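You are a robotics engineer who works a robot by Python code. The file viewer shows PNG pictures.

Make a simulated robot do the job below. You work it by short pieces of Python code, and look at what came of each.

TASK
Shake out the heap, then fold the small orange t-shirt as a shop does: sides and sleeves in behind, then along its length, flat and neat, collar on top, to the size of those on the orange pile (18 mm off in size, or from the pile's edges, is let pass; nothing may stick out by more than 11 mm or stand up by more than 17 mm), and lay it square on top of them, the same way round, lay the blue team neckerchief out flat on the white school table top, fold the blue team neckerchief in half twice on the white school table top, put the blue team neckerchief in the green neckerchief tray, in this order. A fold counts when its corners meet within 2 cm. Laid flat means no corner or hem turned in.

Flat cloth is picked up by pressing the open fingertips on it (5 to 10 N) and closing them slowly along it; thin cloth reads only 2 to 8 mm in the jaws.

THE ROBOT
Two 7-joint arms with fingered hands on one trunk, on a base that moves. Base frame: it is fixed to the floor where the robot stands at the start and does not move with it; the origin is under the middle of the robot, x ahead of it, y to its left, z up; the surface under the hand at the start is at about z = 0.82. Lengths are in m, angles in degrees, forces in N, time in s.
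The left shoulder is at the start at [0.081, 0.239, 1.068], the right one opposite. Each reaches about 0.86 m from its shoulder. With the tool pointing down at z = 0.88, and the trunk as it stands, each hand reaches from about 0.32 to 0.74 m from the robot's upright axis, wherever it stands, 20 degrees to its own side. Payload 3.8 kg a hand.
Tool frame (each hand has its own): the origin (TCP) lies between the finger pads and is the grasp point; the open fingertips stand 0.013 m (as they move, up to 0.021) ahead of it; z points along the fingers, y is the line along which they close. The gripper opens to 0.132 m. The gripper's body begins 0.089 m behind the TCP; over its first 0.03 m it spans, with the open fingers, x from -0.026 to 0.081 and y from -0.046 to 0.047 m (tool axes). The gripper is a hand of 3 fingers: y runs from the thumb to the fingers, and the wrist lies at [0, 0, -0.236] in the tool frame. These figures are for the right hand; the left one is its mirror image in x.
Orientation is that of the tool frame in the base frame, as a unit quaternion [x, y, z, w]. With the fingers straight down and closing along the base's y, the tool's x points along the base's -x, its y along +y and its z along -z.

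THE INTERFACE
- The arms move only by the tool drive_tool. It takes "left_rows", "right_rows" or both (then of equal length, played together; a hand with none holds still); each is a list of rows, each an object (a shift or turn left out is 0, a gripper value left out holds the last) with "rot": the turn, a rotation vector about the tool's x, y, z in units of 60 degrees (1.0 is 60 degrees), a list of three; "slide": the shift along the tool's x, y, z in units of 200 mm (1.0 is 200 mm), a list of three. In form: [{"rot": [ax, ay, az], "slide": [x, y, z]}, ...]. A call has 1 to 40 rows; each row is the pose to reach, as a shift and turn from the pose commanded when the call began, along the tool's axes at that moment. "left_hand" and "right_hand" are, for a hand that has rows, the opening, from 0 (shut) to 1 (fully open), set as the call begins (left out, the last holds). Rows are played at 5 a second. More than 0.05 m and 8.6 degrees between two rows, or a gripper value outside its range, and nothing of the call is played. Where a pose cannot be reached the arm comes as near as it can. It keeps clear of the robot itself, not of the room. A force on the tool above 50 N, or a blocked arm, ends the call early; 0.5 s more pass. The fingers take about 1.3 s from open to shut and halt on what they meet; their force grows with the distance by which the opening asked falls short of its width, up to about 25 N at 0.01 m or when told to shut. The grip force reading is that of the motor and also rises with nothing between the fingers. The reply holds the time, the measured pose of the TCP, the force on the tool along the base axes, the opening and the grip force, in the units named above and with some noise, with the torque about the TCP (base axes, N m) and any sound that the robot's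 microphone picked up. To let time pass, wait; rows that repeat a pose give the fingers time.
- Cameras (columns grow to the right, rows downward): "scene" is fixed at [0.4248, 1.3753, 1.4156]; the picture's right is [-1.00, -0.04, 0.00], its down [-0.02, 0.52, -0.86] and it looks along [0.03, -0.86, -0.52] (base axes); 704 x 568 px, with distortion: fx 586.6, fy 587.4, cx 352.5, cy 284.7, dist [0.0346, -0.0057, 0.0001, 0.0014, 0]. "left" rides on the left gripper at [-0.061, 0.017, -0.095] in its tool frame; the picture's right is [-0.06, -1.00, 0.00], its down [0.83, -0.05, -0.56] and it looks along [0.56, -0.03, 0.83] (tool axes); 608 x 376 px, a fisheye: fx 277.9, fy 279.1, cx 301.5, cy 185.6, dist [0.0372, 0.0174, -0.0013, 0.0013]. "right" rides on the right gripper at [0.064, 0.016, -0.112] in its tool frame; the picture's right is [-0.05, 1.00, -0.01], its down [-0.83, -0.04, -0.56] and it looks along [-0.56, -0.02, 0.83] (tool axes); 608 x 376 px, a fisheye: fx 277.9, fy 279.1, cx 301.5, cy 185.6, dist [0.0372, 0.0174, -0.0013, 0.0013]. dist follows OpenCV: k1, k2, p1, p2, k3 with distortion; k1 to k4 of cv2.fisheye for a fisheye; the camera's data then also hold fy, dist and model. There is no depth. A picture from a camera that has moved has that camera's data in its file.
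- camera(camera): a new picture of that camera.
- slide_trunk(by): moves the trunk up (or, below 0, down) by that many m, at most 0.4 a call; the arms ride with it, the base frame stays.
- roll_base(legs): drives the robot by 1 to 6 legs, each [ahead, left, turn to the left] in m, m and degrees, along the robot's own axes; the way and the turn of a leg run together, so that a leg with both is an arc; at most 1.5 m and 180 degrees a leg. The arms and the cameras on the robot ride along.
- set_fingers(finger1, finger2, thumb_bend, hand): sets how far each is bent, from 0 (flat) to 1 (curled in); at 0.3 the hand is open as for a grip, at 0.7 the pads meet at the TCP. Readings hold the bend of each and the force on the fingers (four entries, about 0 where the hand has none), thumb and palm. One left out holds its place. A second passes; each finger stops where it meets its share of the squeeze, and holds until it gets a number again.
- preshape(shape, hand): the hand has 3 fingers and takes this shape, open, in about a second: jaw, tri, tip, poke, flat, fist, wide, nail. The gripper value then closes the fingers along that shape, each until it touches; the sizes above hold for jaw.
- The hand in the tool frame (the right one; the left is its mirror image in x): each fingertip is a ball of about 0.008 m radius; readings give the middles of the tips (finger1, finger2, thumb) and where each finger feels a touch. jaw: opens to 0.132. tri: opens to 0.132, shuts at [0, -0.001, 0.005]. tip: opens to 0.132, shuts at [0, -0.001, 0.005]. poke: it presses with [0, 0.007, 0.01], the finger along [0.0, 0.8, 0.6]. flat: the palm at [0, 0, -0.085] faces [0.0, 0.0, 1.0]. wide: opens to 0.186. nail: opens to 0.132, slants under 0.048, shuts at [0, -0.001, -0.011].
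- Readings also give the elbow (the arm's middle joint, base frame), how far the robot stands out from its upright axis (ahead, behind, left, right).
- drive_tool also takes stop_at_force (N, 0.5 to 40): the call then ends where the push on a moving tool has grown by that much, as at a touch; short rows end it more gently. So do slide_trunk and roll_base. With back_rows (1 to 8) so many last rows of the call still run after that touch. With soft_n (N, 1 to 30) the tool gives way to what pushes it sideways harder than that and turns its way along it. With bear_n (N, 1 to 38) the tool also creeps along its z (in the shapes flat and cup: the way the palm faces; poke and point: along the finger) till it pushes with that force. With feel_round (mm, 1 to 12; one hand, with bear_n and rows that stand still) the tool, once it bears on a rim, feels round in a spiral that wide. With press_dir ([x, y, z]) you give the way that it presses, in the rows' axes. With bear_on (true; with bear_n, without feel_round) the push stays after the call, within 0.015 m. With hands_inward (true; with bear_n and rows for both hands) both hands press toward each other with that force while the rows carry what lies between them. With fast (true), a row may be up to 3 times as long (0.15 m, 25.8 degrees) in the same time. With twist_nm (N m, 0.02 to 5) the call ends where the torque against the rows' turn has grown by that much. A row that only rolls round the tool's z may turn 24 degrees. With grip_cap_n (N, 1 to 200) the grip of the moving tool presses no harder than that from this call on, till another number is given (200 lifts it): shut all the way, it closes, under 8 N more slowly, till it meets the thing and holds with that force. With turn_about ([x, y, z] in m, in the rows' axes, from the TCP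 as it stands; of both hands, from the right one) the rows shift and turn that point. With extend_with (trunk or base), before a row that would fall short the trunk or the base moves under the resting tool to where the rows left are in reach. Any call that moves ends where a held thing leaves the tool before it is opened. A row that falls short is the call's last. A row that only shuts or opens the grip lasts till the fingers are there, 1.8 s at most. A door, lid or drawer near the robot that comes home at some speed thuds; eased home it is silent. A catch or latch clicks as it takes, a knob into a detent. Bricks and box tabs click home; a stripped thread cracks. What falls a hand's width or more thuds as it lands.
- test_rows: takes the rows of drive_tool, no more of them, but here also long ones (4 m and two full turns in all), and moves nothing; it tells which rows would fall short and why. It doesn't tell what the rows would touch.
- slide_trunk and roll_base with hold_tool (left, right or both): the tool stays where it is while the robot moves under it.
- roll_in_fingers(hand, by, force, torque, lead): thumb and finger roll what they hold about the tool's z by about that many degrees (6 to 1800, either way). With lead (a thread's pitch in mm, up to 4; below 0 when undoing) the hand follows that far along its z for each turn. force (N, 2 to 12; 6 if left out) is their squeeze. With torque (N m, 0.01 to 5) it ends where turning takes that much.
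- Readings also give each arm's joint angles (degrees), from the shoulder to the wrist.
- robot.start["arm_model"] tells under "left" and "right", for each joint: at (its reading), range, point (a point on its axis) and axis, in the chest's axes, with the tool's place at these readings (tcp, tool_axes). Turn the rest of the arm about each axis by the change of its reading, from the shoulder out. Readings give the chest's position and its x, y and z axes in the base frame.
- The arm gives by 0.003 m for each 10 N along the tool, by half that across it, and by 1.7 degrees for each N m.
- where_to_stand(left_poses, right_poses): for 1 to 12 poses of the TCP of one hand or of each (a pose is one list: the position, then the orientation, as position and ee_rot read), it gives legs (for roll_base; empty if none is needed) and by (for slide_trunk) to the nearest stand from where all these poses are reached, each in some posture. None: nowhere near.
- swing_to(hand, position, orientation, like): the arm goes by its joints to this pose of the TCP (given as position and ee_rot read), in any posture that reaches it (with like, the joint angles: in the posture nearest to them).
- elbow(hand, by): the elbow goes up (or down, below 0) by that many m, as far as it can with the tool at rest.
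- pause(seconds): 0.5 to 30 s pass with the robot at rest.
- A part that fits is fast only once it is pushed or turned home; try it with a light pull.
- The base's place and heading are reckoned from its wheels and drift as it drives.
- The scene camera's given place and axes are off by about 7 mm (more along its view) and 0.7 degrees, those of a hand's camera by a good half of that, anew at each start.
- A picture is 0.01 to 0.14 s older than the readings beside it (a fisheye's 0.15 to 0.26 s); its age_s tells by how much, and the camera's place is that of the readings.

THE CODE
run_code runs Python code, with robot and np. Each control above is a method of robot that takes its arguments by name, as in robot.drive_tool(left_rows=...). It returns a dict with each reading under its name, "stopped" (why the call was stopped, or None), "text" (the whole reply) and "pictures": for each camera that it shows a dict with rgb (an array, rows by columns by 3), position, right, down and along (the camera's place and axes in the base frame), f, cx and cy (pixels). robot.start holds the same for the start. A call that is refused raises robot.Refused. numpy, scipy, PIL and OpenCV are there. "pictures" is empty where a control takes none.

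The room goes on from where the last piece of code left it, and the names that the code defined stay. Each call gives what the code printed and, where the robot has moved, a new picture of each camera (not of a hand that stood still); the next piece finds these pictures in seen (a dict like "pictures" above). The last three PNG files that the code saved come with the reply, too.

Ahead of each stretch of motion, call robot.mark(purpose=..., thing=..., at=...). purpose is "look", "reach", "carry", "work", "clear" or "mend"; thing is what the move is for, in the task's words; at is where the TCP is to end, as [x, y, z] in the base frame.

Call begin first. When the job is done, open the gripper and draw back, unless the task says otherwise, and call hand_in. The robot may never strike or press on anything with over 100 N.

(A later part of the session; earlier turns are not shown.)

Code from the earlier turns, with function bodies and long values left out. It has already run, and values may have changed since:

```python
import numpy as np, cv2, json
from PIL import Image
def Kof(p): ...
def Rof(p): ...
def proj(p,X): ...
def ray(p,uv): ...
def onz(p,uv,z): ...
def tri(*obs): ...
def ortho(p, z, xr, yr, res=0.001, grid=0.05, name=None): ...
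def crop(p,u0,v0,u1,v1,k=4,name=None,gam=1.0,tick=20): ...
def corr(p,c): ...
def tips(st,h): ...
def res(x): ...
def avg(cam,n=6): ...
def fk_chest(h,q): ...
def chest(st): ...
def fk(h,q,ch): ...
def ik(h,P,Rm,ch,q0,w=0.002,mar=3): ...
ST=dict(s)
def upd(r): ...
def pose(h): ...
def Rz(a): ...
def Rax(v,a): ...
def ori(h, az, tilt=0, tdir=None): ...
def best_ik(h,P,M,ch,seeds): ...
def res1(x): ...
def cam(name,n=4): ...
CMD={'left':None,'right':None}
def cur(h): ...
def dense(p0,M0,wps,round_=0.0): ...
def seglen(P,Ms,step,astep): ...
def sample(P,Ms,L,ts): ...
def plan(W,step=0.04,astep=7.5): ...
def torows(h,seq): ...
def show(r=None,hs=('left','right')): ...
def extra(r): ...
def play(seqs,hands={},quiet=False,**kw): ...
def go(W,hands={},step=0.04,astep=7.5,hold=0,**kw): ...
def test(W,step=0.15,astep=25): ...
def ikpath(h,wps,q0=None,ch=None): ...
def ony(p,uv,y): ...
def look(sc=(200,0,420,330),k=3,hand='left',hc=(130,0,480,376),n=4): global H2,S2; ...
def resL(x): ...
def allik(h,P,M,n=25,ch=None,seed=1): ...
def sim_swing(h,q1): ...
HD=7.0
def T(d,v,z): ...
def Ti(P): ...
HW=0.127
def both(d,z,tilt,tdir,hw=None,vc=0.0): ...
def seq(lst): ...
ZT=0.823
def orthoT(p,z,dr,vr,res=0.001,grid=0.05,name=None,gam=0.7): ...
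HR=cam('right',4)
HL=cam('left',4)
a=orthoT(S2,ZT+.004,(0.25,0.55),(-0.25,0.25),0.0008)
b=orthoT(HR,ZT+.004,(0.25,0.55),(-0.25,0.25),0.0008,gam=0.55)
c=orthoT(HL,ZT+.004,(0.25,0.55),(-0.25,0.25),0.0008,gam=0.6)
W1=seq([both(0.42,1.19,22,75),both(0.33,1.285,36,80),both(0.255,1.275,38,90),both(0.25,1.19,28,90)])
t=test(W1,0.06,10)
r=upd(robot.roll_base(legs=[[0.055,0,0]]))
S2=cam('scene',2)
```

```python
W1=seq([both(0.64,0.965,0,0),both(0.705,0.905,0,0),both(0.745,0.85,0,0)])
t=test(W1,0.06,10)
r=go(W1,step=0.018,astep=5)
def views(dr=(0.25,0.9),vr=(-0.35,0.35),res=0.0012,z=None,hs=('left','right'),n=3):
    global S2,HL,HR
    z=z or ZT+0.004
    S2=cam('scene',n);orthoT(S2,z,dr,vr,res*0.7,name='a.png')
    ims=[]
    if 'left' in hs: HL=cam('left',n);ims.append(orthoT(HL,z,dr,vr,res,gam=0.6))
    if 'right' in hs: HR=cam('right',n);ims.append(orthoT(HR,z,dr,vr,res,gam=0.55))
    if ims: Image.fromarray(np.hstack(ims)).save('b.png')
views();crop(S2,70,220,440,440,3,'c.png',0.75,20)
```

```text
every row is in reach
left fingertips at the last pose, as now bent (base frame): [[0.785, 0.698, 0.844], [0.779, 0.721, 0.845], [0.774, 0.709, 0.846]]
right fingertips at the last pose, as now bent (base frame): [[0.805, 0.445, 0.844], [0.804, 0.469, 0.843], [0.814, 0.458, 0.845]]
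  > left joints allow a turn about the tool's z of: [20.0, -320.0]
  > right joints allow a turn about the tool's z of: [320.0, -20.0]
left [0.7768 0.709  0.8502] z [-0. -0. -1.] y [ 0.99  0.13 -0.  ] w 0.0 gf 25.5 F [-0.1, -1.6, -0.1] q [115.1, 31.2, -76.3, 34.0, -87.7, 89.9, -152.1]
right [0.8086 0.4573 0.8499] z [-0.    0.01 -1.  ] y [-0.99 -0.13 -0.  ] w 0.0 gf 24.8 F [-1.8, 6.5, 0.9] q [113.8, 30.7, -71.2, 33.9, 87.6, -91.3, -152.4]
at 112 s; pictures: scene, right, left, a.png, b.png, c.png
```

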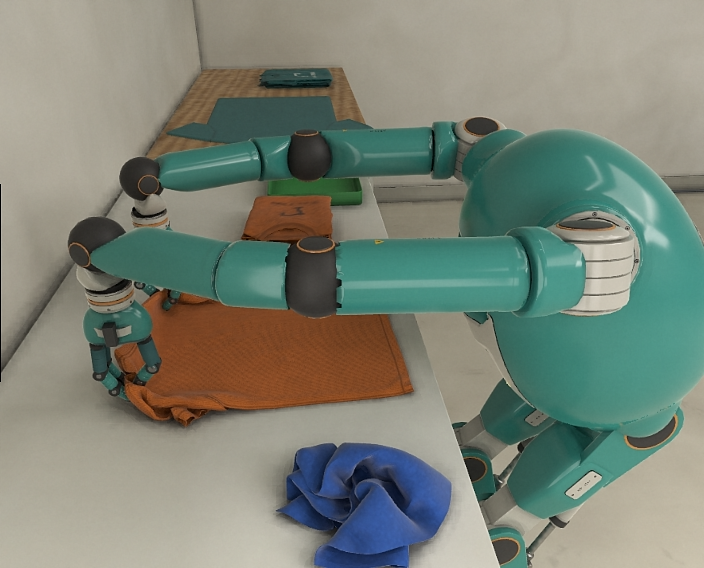

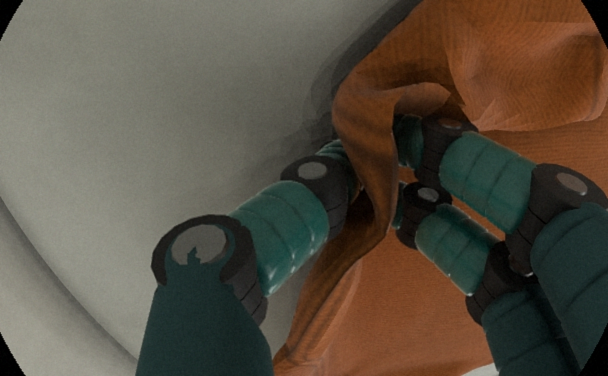

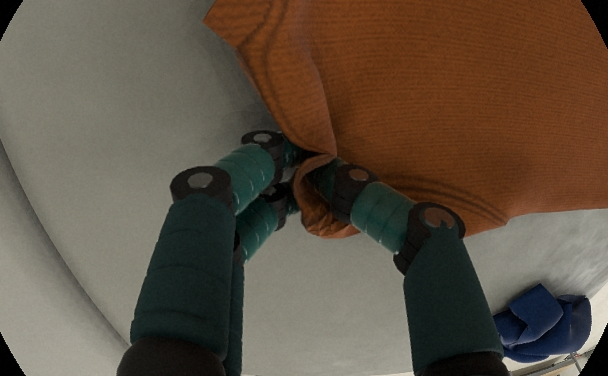

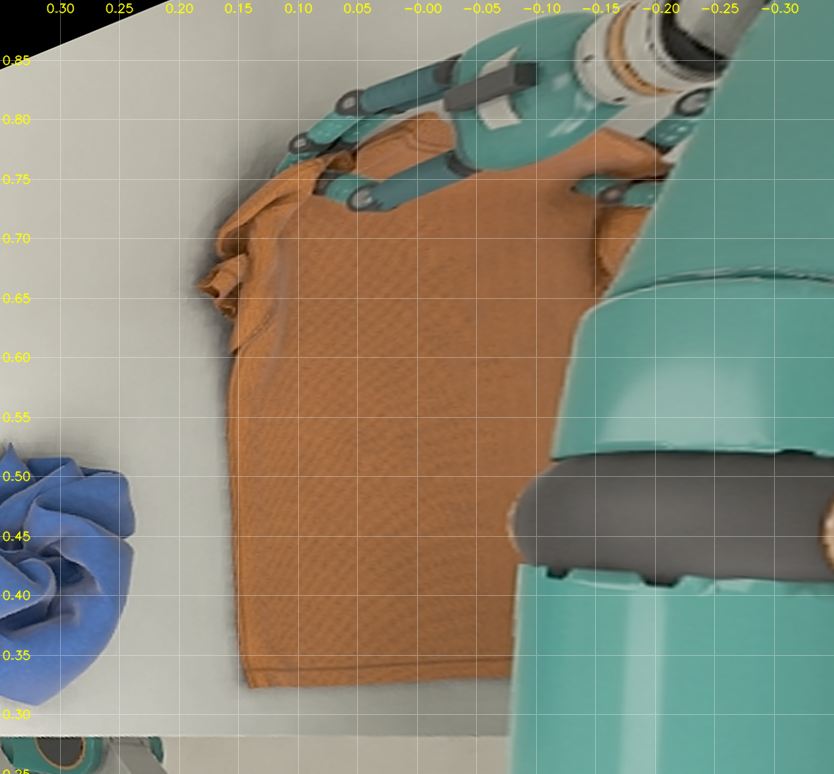

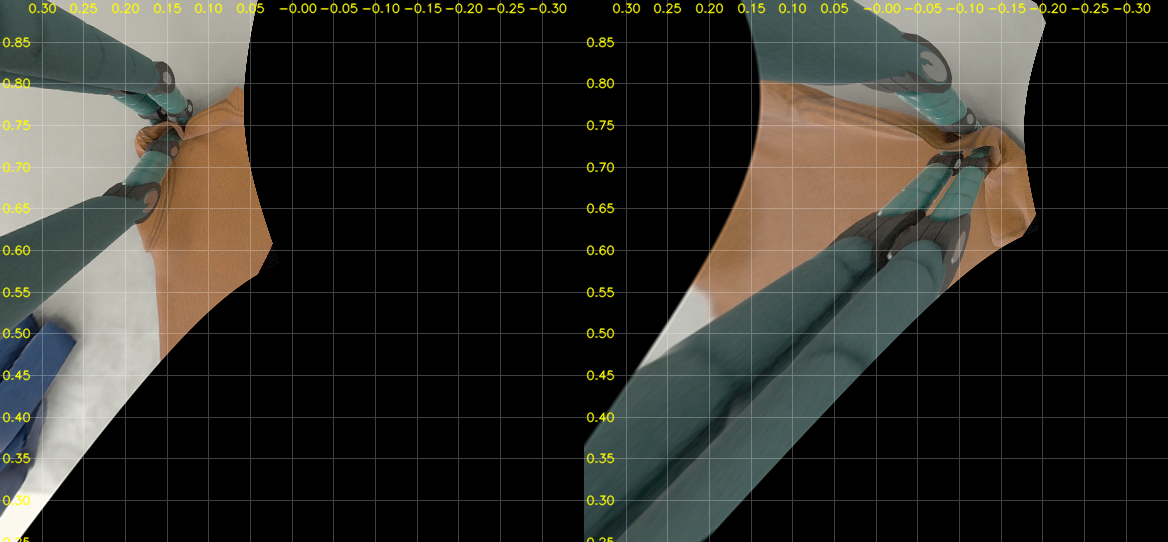

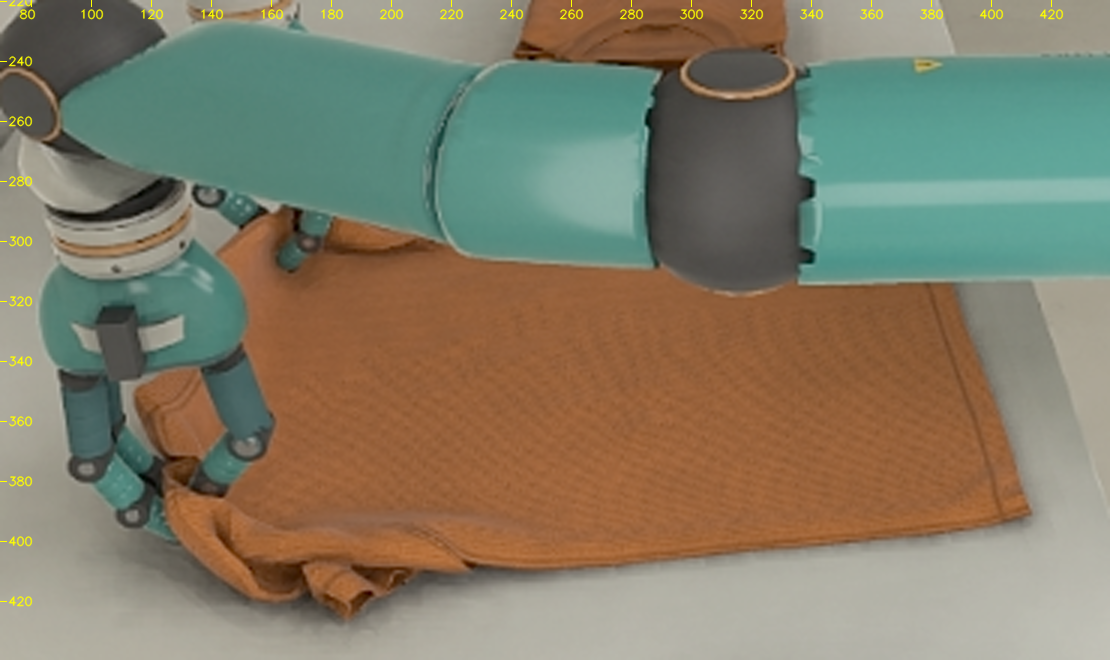

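```python
robot.mark(purpose='clear',thing='shoulders of the small orange t-shirt',at=T(0.68,-0.19,0.99).tolist())
r=play({h:[cur(h)]*2 for h in('left','right')},{'left':0.05,'right':0.05},quiet=True)
r=go(seq([both(0.75,0.89,0,0),both(0.68,0.99,0,0,hw=0.19)]),step=0.03)
views(dr=(0.5,0.85),vr=(-0.3,0.3),res=0.0008);crop(S2,90,260,300,440,5,'c.png',0.75,20)
```

```text
> left joints allow a turn about the tool's z of: [20.0, -320.0]
  > right joints allow a turn about the tool's z of: [320.0, -20.0]
  > left joints allow a turn about the tool's z of: [30.0, -310.0]
  > right joints allow a turn about the tool's z of: [310.0, -30.0]
left [0.7047 0.7639 0.9895] z [ 0.  0. -1.] y [0.99 0.13 0.  ] w 0.0508 gf 0.0 F [0.3, -0.3, -0.2] q [122.0, 53.9, -71.7, 64.7, -82.3, 102.6, -140.6]
right [0.7511 0.3863 0.9902] z [ 0.  0. -1.] y [-0.99 -0.13 -0.  ] w 0.0502 gf 0.1 F [-1.7, 5.5, 0.9] q [120.1, 53.4, -67.7, 64.9, 95.2, -104.4, -140.5]
at 115 s; pictures: scene, right, left, a.png, b.png, c.png
```

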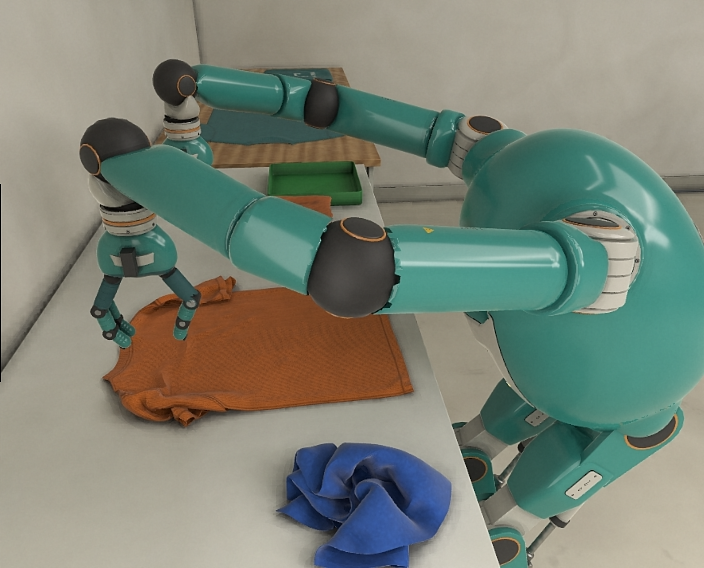

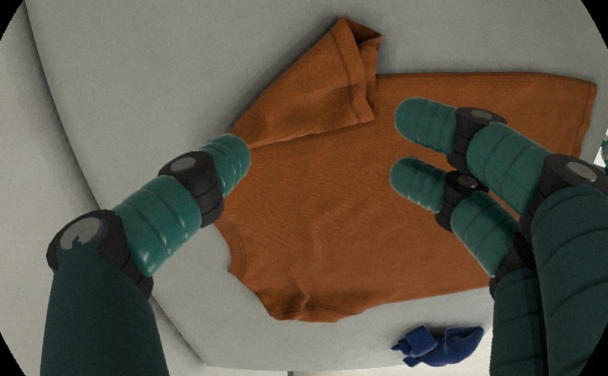

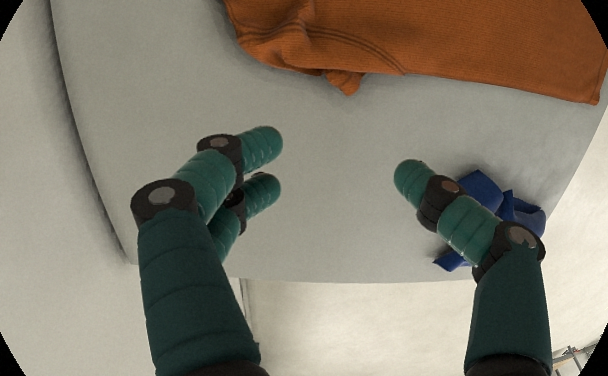

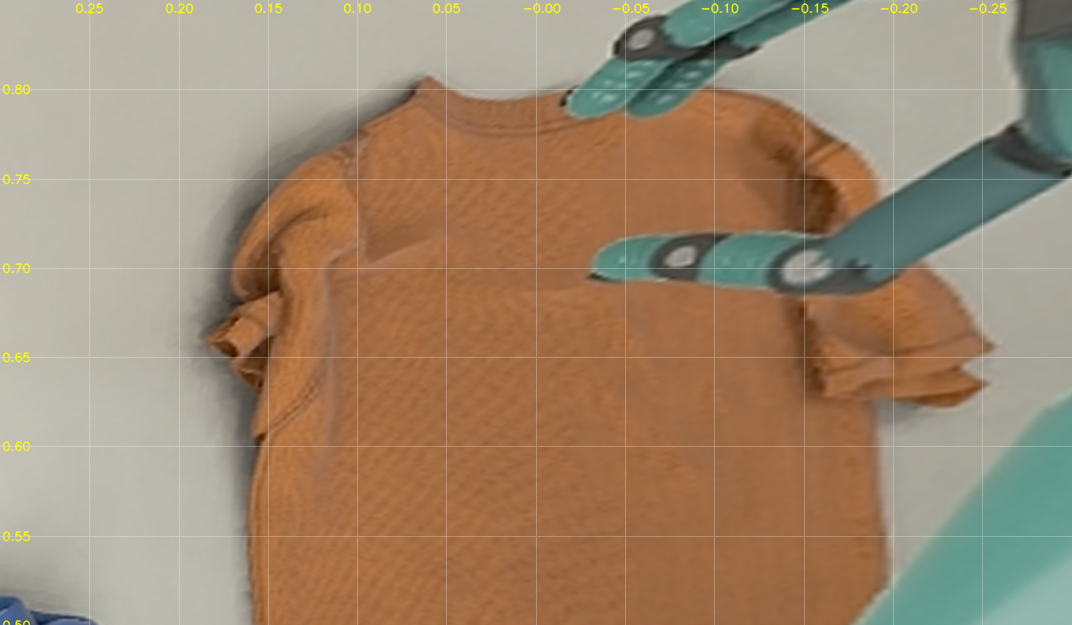

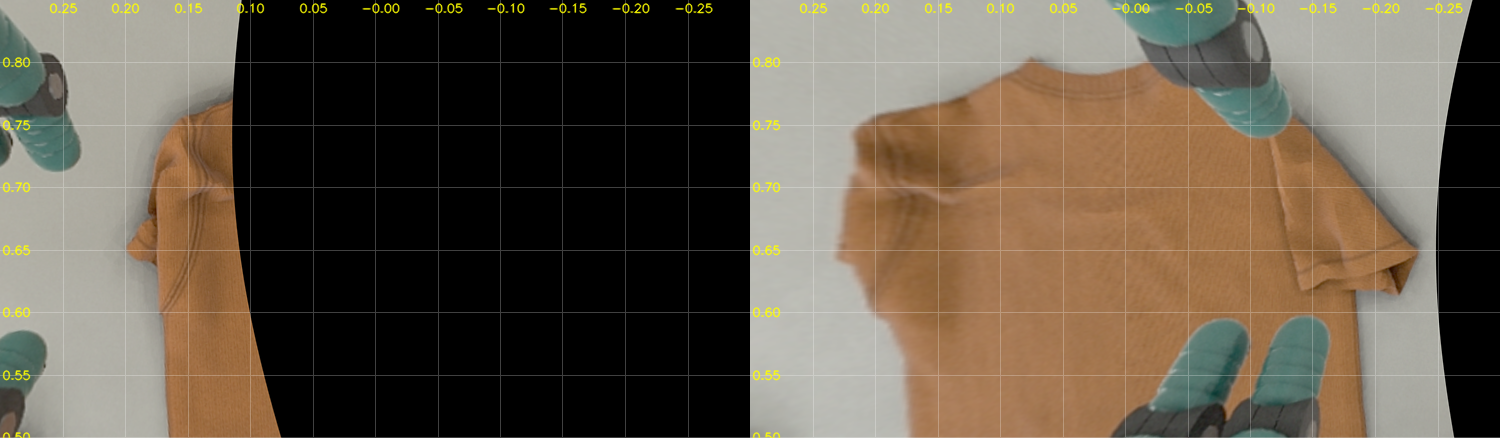

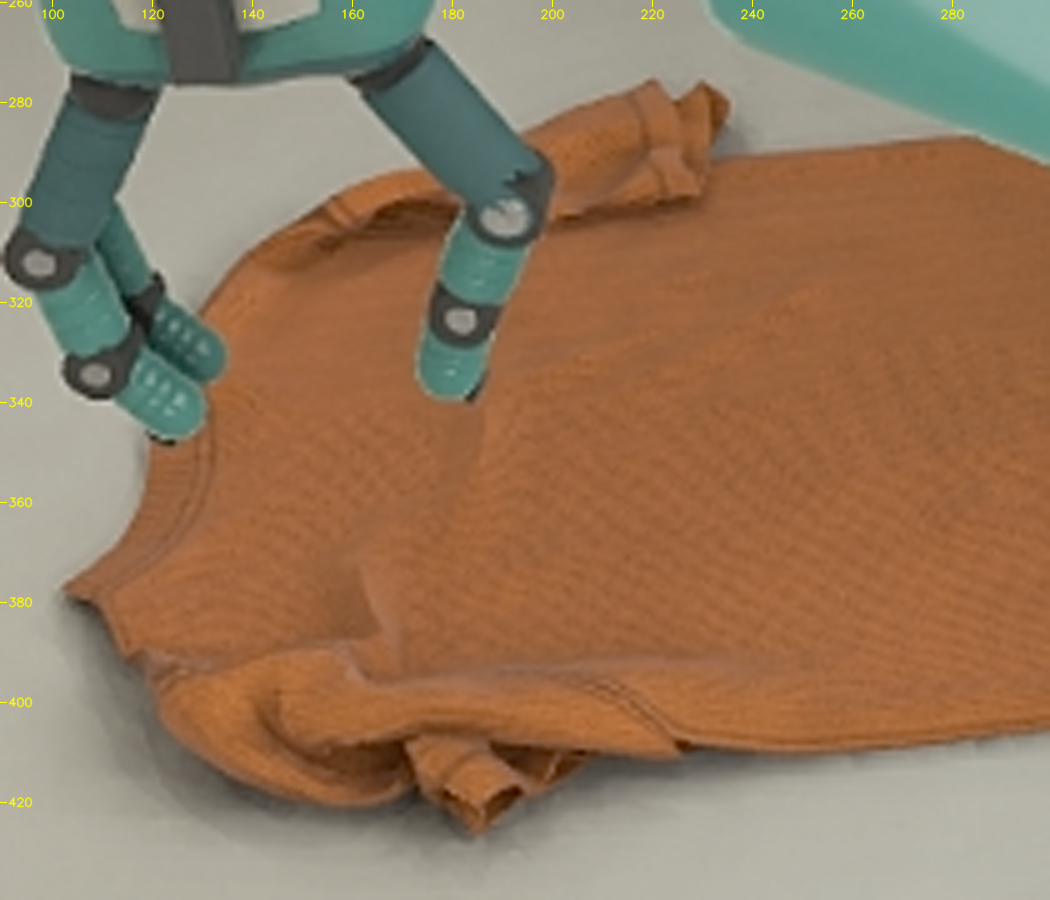

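```python
crop(HL,290,20,420,110,8,'a.png',0.6,10)
crop(HR,280,0,410,140,7,'b.png',0.55,10)
crop(S2,150,380,230,435,12,'c.png',0.7,10)
for a,b in [((185,426),(349,96)),((223,406),(405,74))]:
    X,e=tri((S2,a),(HL,b));print(Ti(X),e)
for a,b in [((220,275.5),(341,16)),((230,276),(382,37)),((229,298),(374,121))]:
    X,e=tri((S2,a),(HR,b));print(Ti(X),e)
print(proj(S2,tips(ST,'left')))
```

```text
[0.6544 0.1971 0.839 ] [0.0021, 0.0021]
[0.6058 0.1687 0.8455] [0.0006, 0.0006]
[ 0.6516 -0.2344  0.839 ] [0.0007, 0.0007]
[ 0.6249 -0.2174  0.848 ] [0.0052, 0.0052]
[ 0.6234 -0.1432  0.8399] [0.0028, 0.0028]
[[126.1857 334.0289]
 [122.3001 345.3158]
 [178.063  336.0092]]
at 115 s; pictures: a.png, b.png, c.png
```

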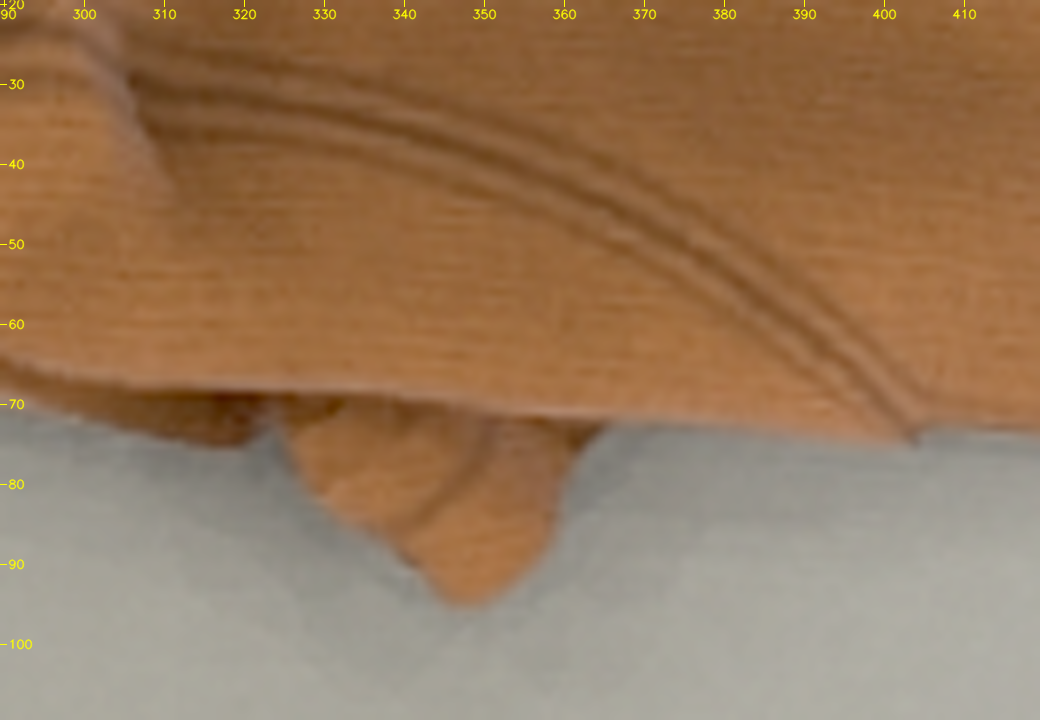

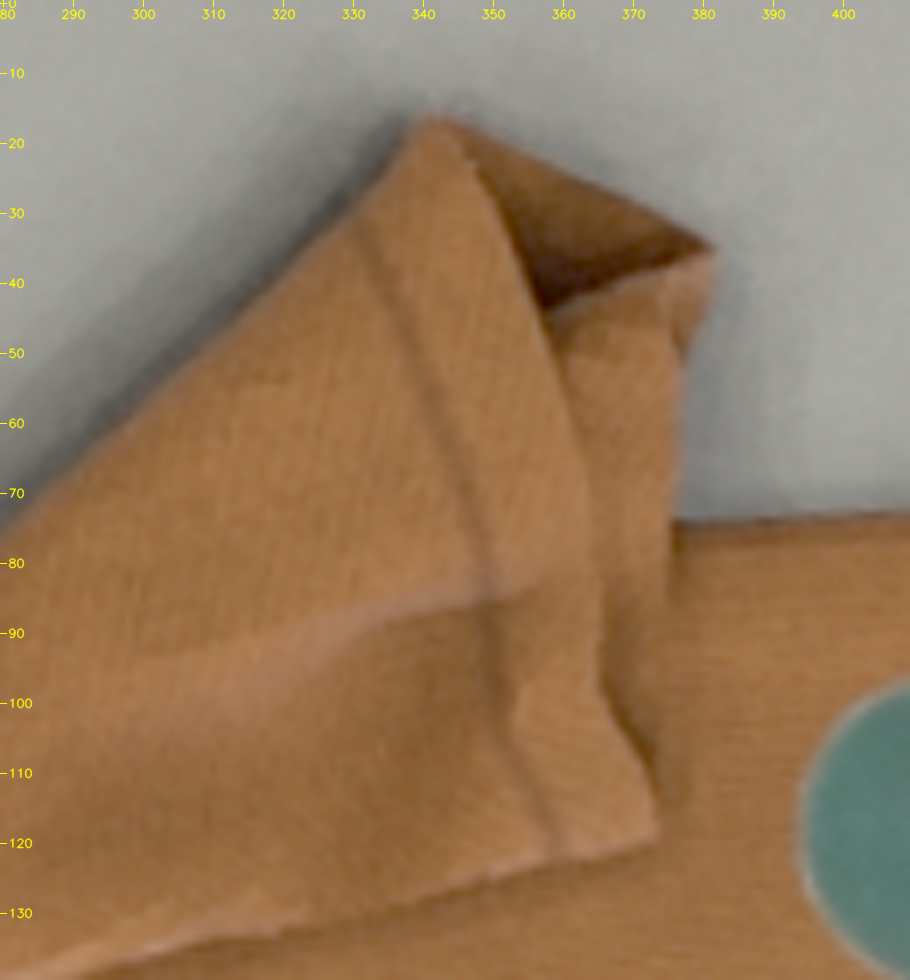

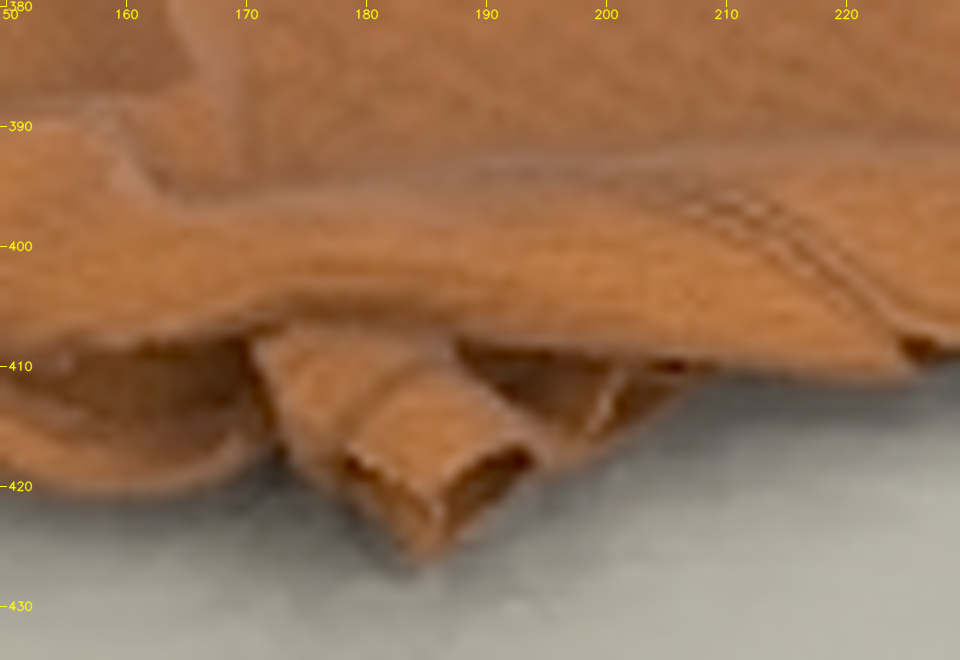

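```python
GLs=T(0.659,0.192,0.838);GRs=T(0.672,-0.217,0.838)
MLs=ori('left',97);MRs=ori('right',52)
robot.mark(purpose='reach',thing='both sleeve ends of the small orange t-shirt',at=GLs.tolist())
r=go({'left':[(GLs+[0,0,0.035],MLs)],'right':[(GRs+[0,0,0.035],MRs)]},{'left':0.044,'right':0.036},step=0.03)
HL=cam('left',2);HR=cam('right',2)
def mark_pts(p,pts,box,k=3,name=None,gam=0.6):
    im=crop(p,*box,k,None,gam,20)
    for uv in proj(p,pts): cv2.circle(im,(int((uv[0]-box[0]+.5)*k),int((uv[1]-box[1]+.5)*k)),5,(255,0,255),2)
    if name: Image.fromarray(im).save(name)
    return im
def landing(h,z=None):
    t=tips(ST,h).copy();t[:,2]=z or ZT+0.008;return t
mark_pts(HL,landing('left'),(160,0,480,280),3,'a.png');mark_pts(HR,landing('right'),(160,0,480,280),3,'b.png');
```

```text
> left joints allow a turn about the tool's z of: [30.0, -310.0]
  > right joints allow a turn about the tool's z of: [260.0, -70.0]
left [0.684  0.763  0.8732] z [-0.  0. -1.] y [ 0.99  0.13 -0.  ] w 0.0449 gf 0.1 F [0.2, -0.1, 0.0] q [111.2, 57.8, -75.4, 78.5, -84.8, 89.9, -134.2]
right [0.747  0.3591 0.8738] z [ 0.  0. -1.] y [-0.79  0.62 -0.  ] w 0.0374 gf 0.0 F [-1.0, 2.9, 0.6] q [109.2, 58.3, -72.5, 74.8, 93.5, -91.3, -93.9]
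at 117 s; pictures: scene, right, left, a.png, b.png
```

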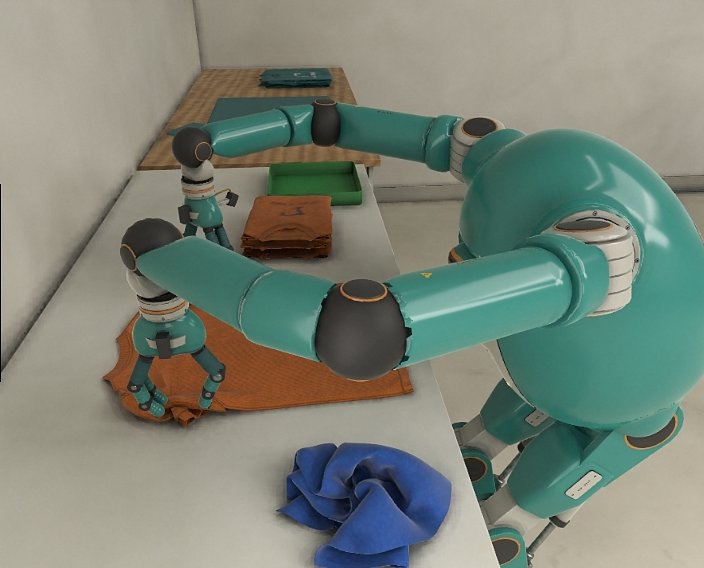

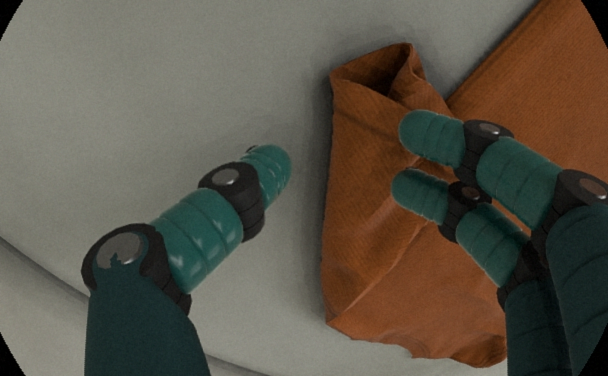

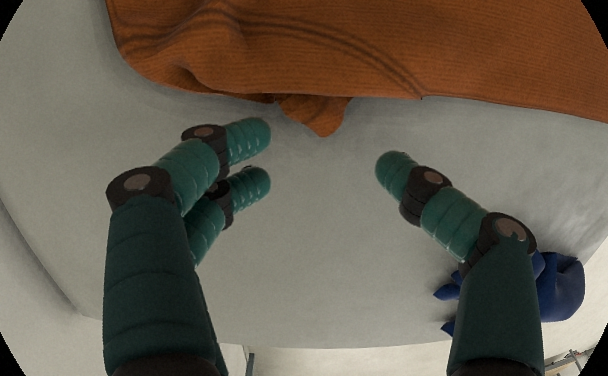

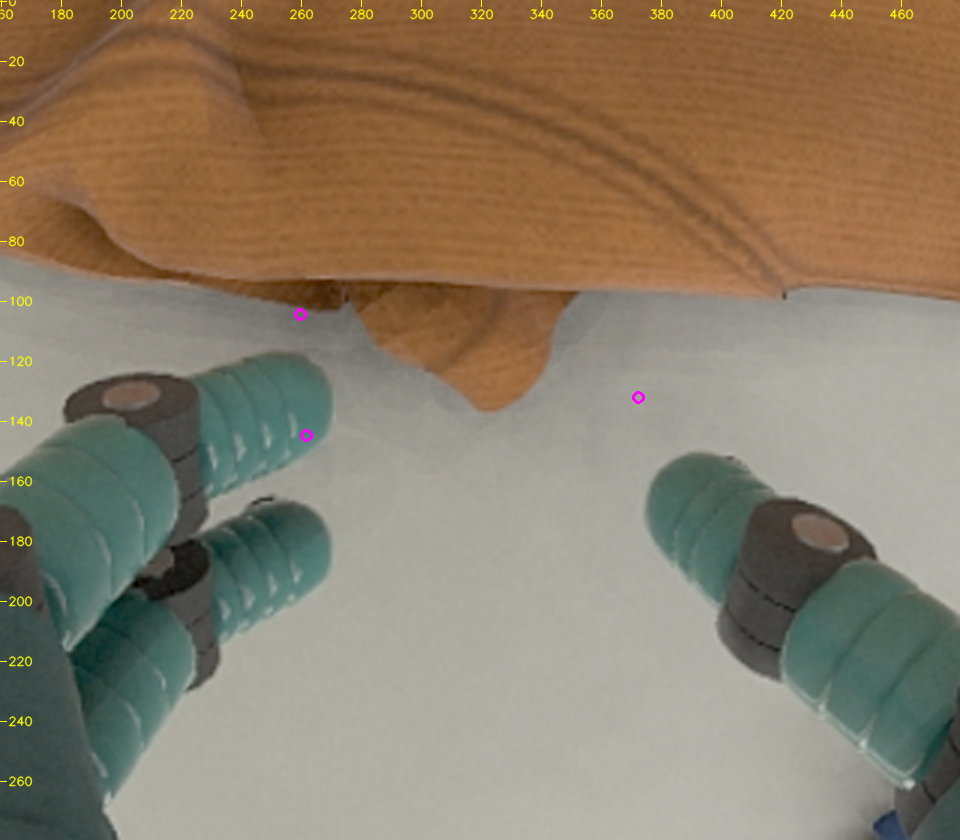

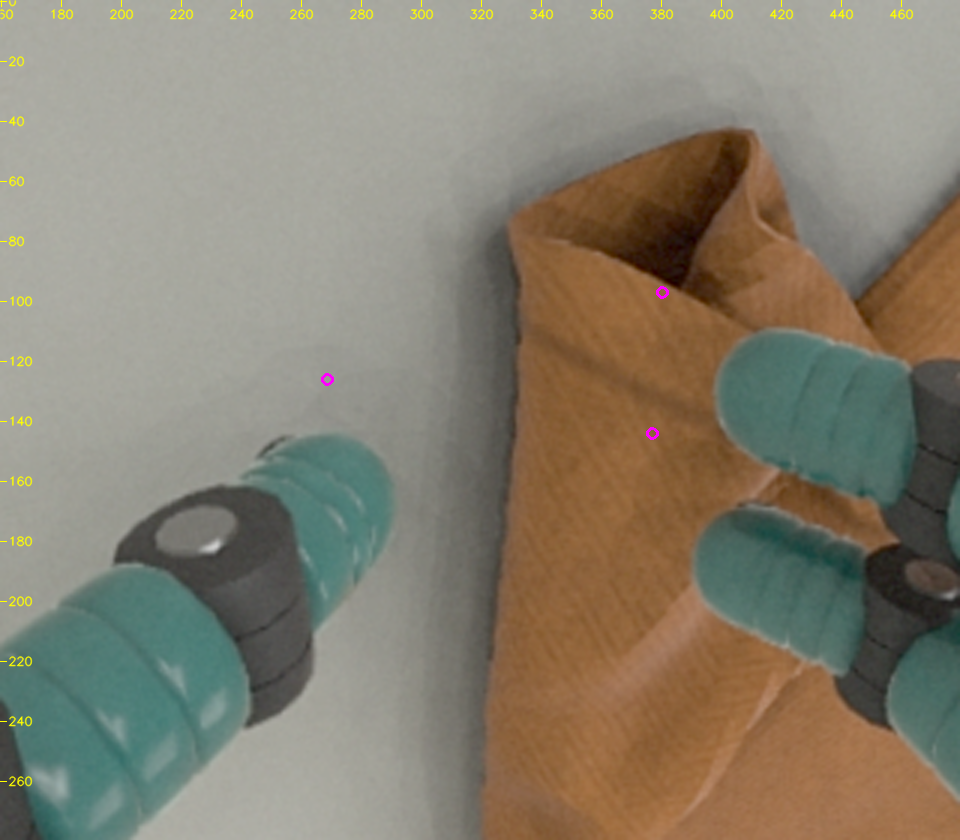

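```python
GLs=T(0.656,0.191,0.830);GRs=T(0.674,-0.216,0.830)
r=go({'left':[(GLs+[0,0,0.02],MLs),(GLs,MLs)],'right':[(GRs+[0,0,0.02],MRs),(GRs,MRs)]},step=0.008,stop_at_force=3)
print(tips(ST,'left'),tips(ST,'right'),ST['left_finger forces'],ST['right_finger forces'])
```

```text
> left joints allow a turn about the tool's z of: [30.0, -300.0]
  > right joints allow a turn about the tool's z of: [260.0, -70.0]
  > stopped in row 6 (right hand): the force on the tool changed by as much as was asked; the commanded pose now lies on the row's line, as far along as the tool got
STOPPED: stopped in row 6 (right hand): the force on the tool changed by as much as was asked; the commanded pose now lies on the row's line, as far along as the tool got
left [0.681  0.7614 0.8396] z [-0.  0. -1.] y [ 0.99  0.13 -0.  ] w 0.0449 gf 0.1 F [0.1, 0.1, 0.2] q [108.1, 57.2, -76.1, 79.6, -86.7, 86.7, -133.3]
right [0.7482 0.3609 0.8417] z [ 0.  0. -1.] y [-0.79  0.62  0.  ] w 0.0365 gf 0.0 F [0.4, -0.2, 2.8] q [106.1, 57.1, -72.6, 74.4, 91.7, -88.5, -93.9]
[[0.7128 0.7534 0.8346]
 [0.709  0.7766 0.8343]
 [0.6497 0.7577 0.836 ]] [[0.7206 0.3672 0.8362]
 [0.736  0.3859 0.8363]
 [0.7696 0.3446 0.8378]] [0.1, 0.1, 0.0, 0.0, 0.0, 0.0] [0.0, 0.0, 0.1, 0.0, 0.0, 0.1]
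at 119 s; pictures: scene, right, left
```

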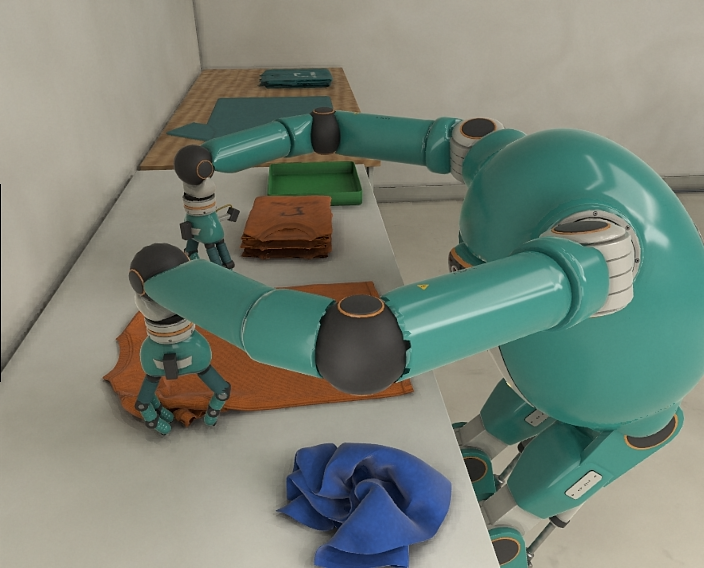

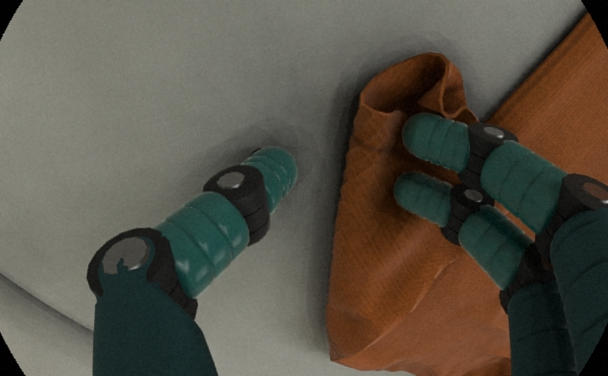

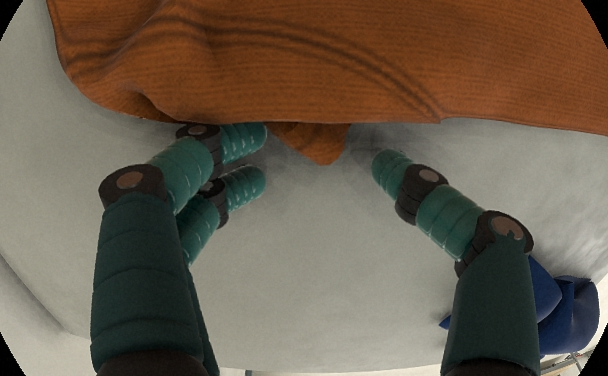

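```python
def grip(hands,**kw):
    a={h+'_rows':[{}] for h in hands};a.update({h+'_hand':float(np.clip(v/0.132,0,1)) for h,v in hands.items()})
    try: r=upd(robot.drive_tool(**a,**kw))
    except robot.Refused as e:
        print(e);a.update({h+'_rows':[{'slide':[0,0,0]}] for h in hands});r=upd(robot.drive_tool(**a,**kw))
    extra(r);show(r,list(hands));return r
r=grip({'left':0,'right':0})
HL=cam('left',2);HR=cam('right',2)
Image.fromarray(np.hstack([crop(HL,200,40,440,260,3,None,0.6),crop(HR,220,40,460,260,3,None,0.55)])).save('a.png')
```

```text
> left joints allow a turn about the tool's z of: [30.0, -300.0]
  > right joints allow a turn about the tool's z of: [260.0, -70.0]
left [0.681  0.7617 0.8388] z [-0.  0. -1.] y [ 0.99  0.13 -0.  ] w 0.0 gf 25.1 F [0.2, 0.3, 0.2] q [108.0, 57.3, -76.1, 79.7, -86.8, 86.6, -133.3]
right [0.7483 0.3602 0.8405] z [ 0.  0. -1.] y [-0.79  0.62 -0.  ] w 0.0 gf 25.0 F [0.0, -0.2, 0.5] q [106.0, 57.2, -72.6, 74.5, 91.5, -88.4, -93.8]
at 123 s; pictures: scene, right, left, a.png
```

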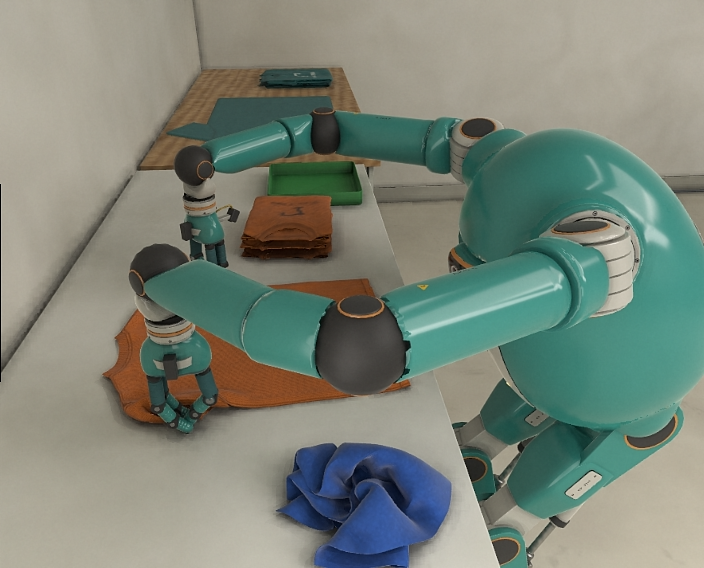

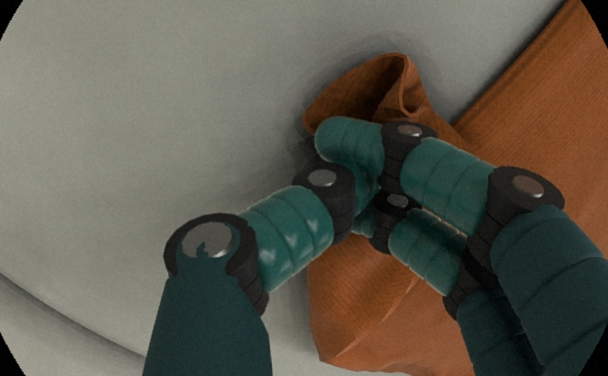

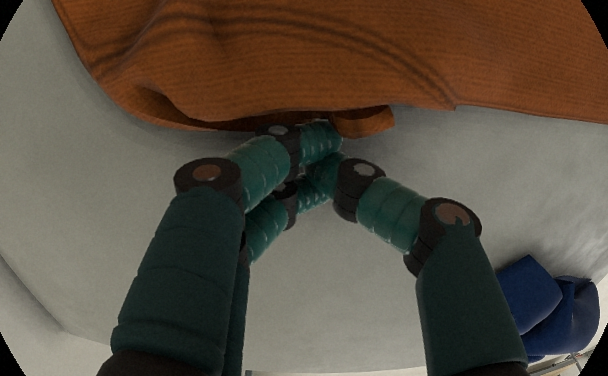

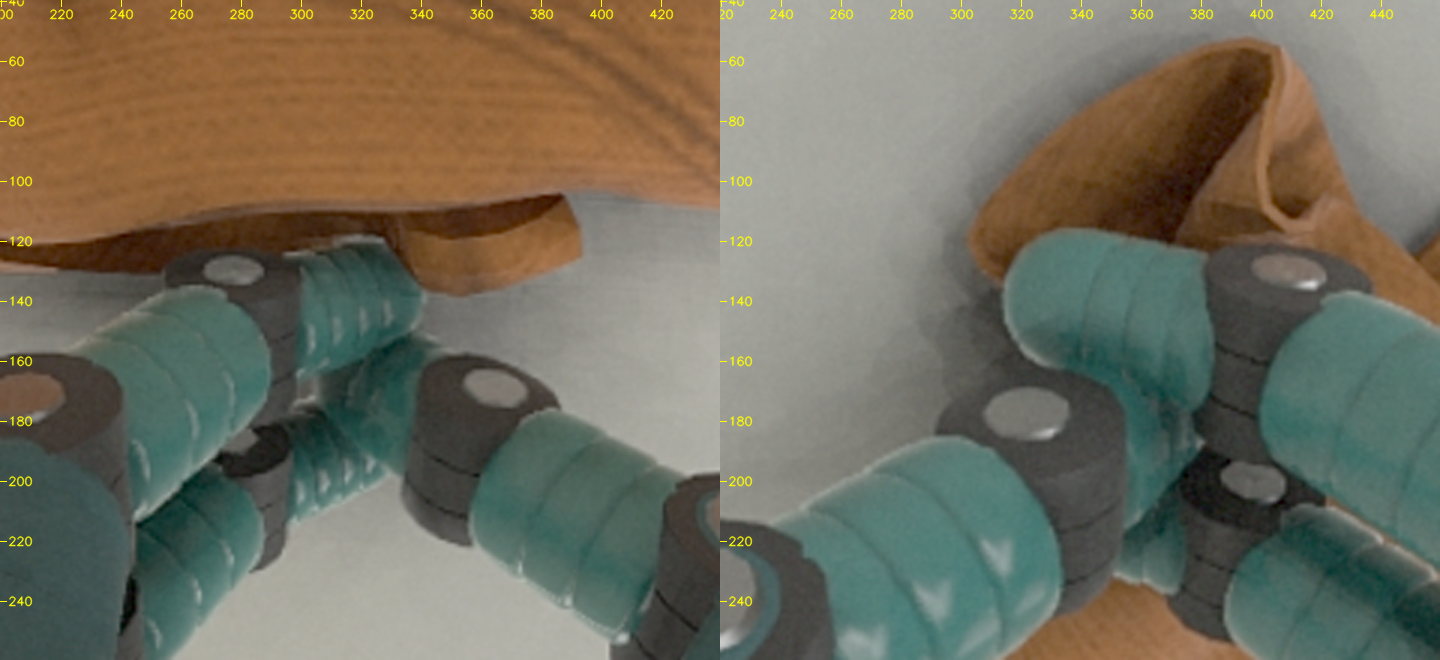

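```python
robot.mark(purpose='mend',thing='left sleeve tip missed; check the right sleeve',at=T(0.656,0.195,0.87).tolist())
r=go({'left':[(T(0.656,0.195,0.872),MLs)],'right':[(T(0.682,-0.225,0.868),MRs)]},{'left':0.044},step=0.01)
HL=cam('left',2);HR=cam('right',2);S2=cam('scene',4)
Image.fromarray(np.hstack([crop(HL,200,20,440,240,3,None,0.6),crop(HR,220,20,460,240,3,None,0.55)])).save('a.png')
crop(S2,120,370,250,445,9,'c.png',0.7,10);
```

```text
> left joints allow a turn about the tool's z of: [30.0, -310.0]
  > right joints allow a turn about the tool's z of: [270.0, -70.0]
left [0.6796 0.7657 0.8723] z [-0.  0. -1.] y [ 0.99  0.12 -0.  ] w 0.043 gf 0.1 F [-0.3, 0.1, -0.2] q [110.6, 58.7, -74.8, 79.9, -85.1, 90.0, -134.3]
right [0.7571 0.3519 0.8673] z [-0.  0. -1.] y [-0.79  0.62  0.  ] w 0.0 gf 24.9 F [-0.1, -0.1, 0.0] q [108.1, 57.5, -71.5, 71.7, 92.4, -91.3, -96.4]
at 124 s; pictures: scene, right, left, a.png, c.png
```

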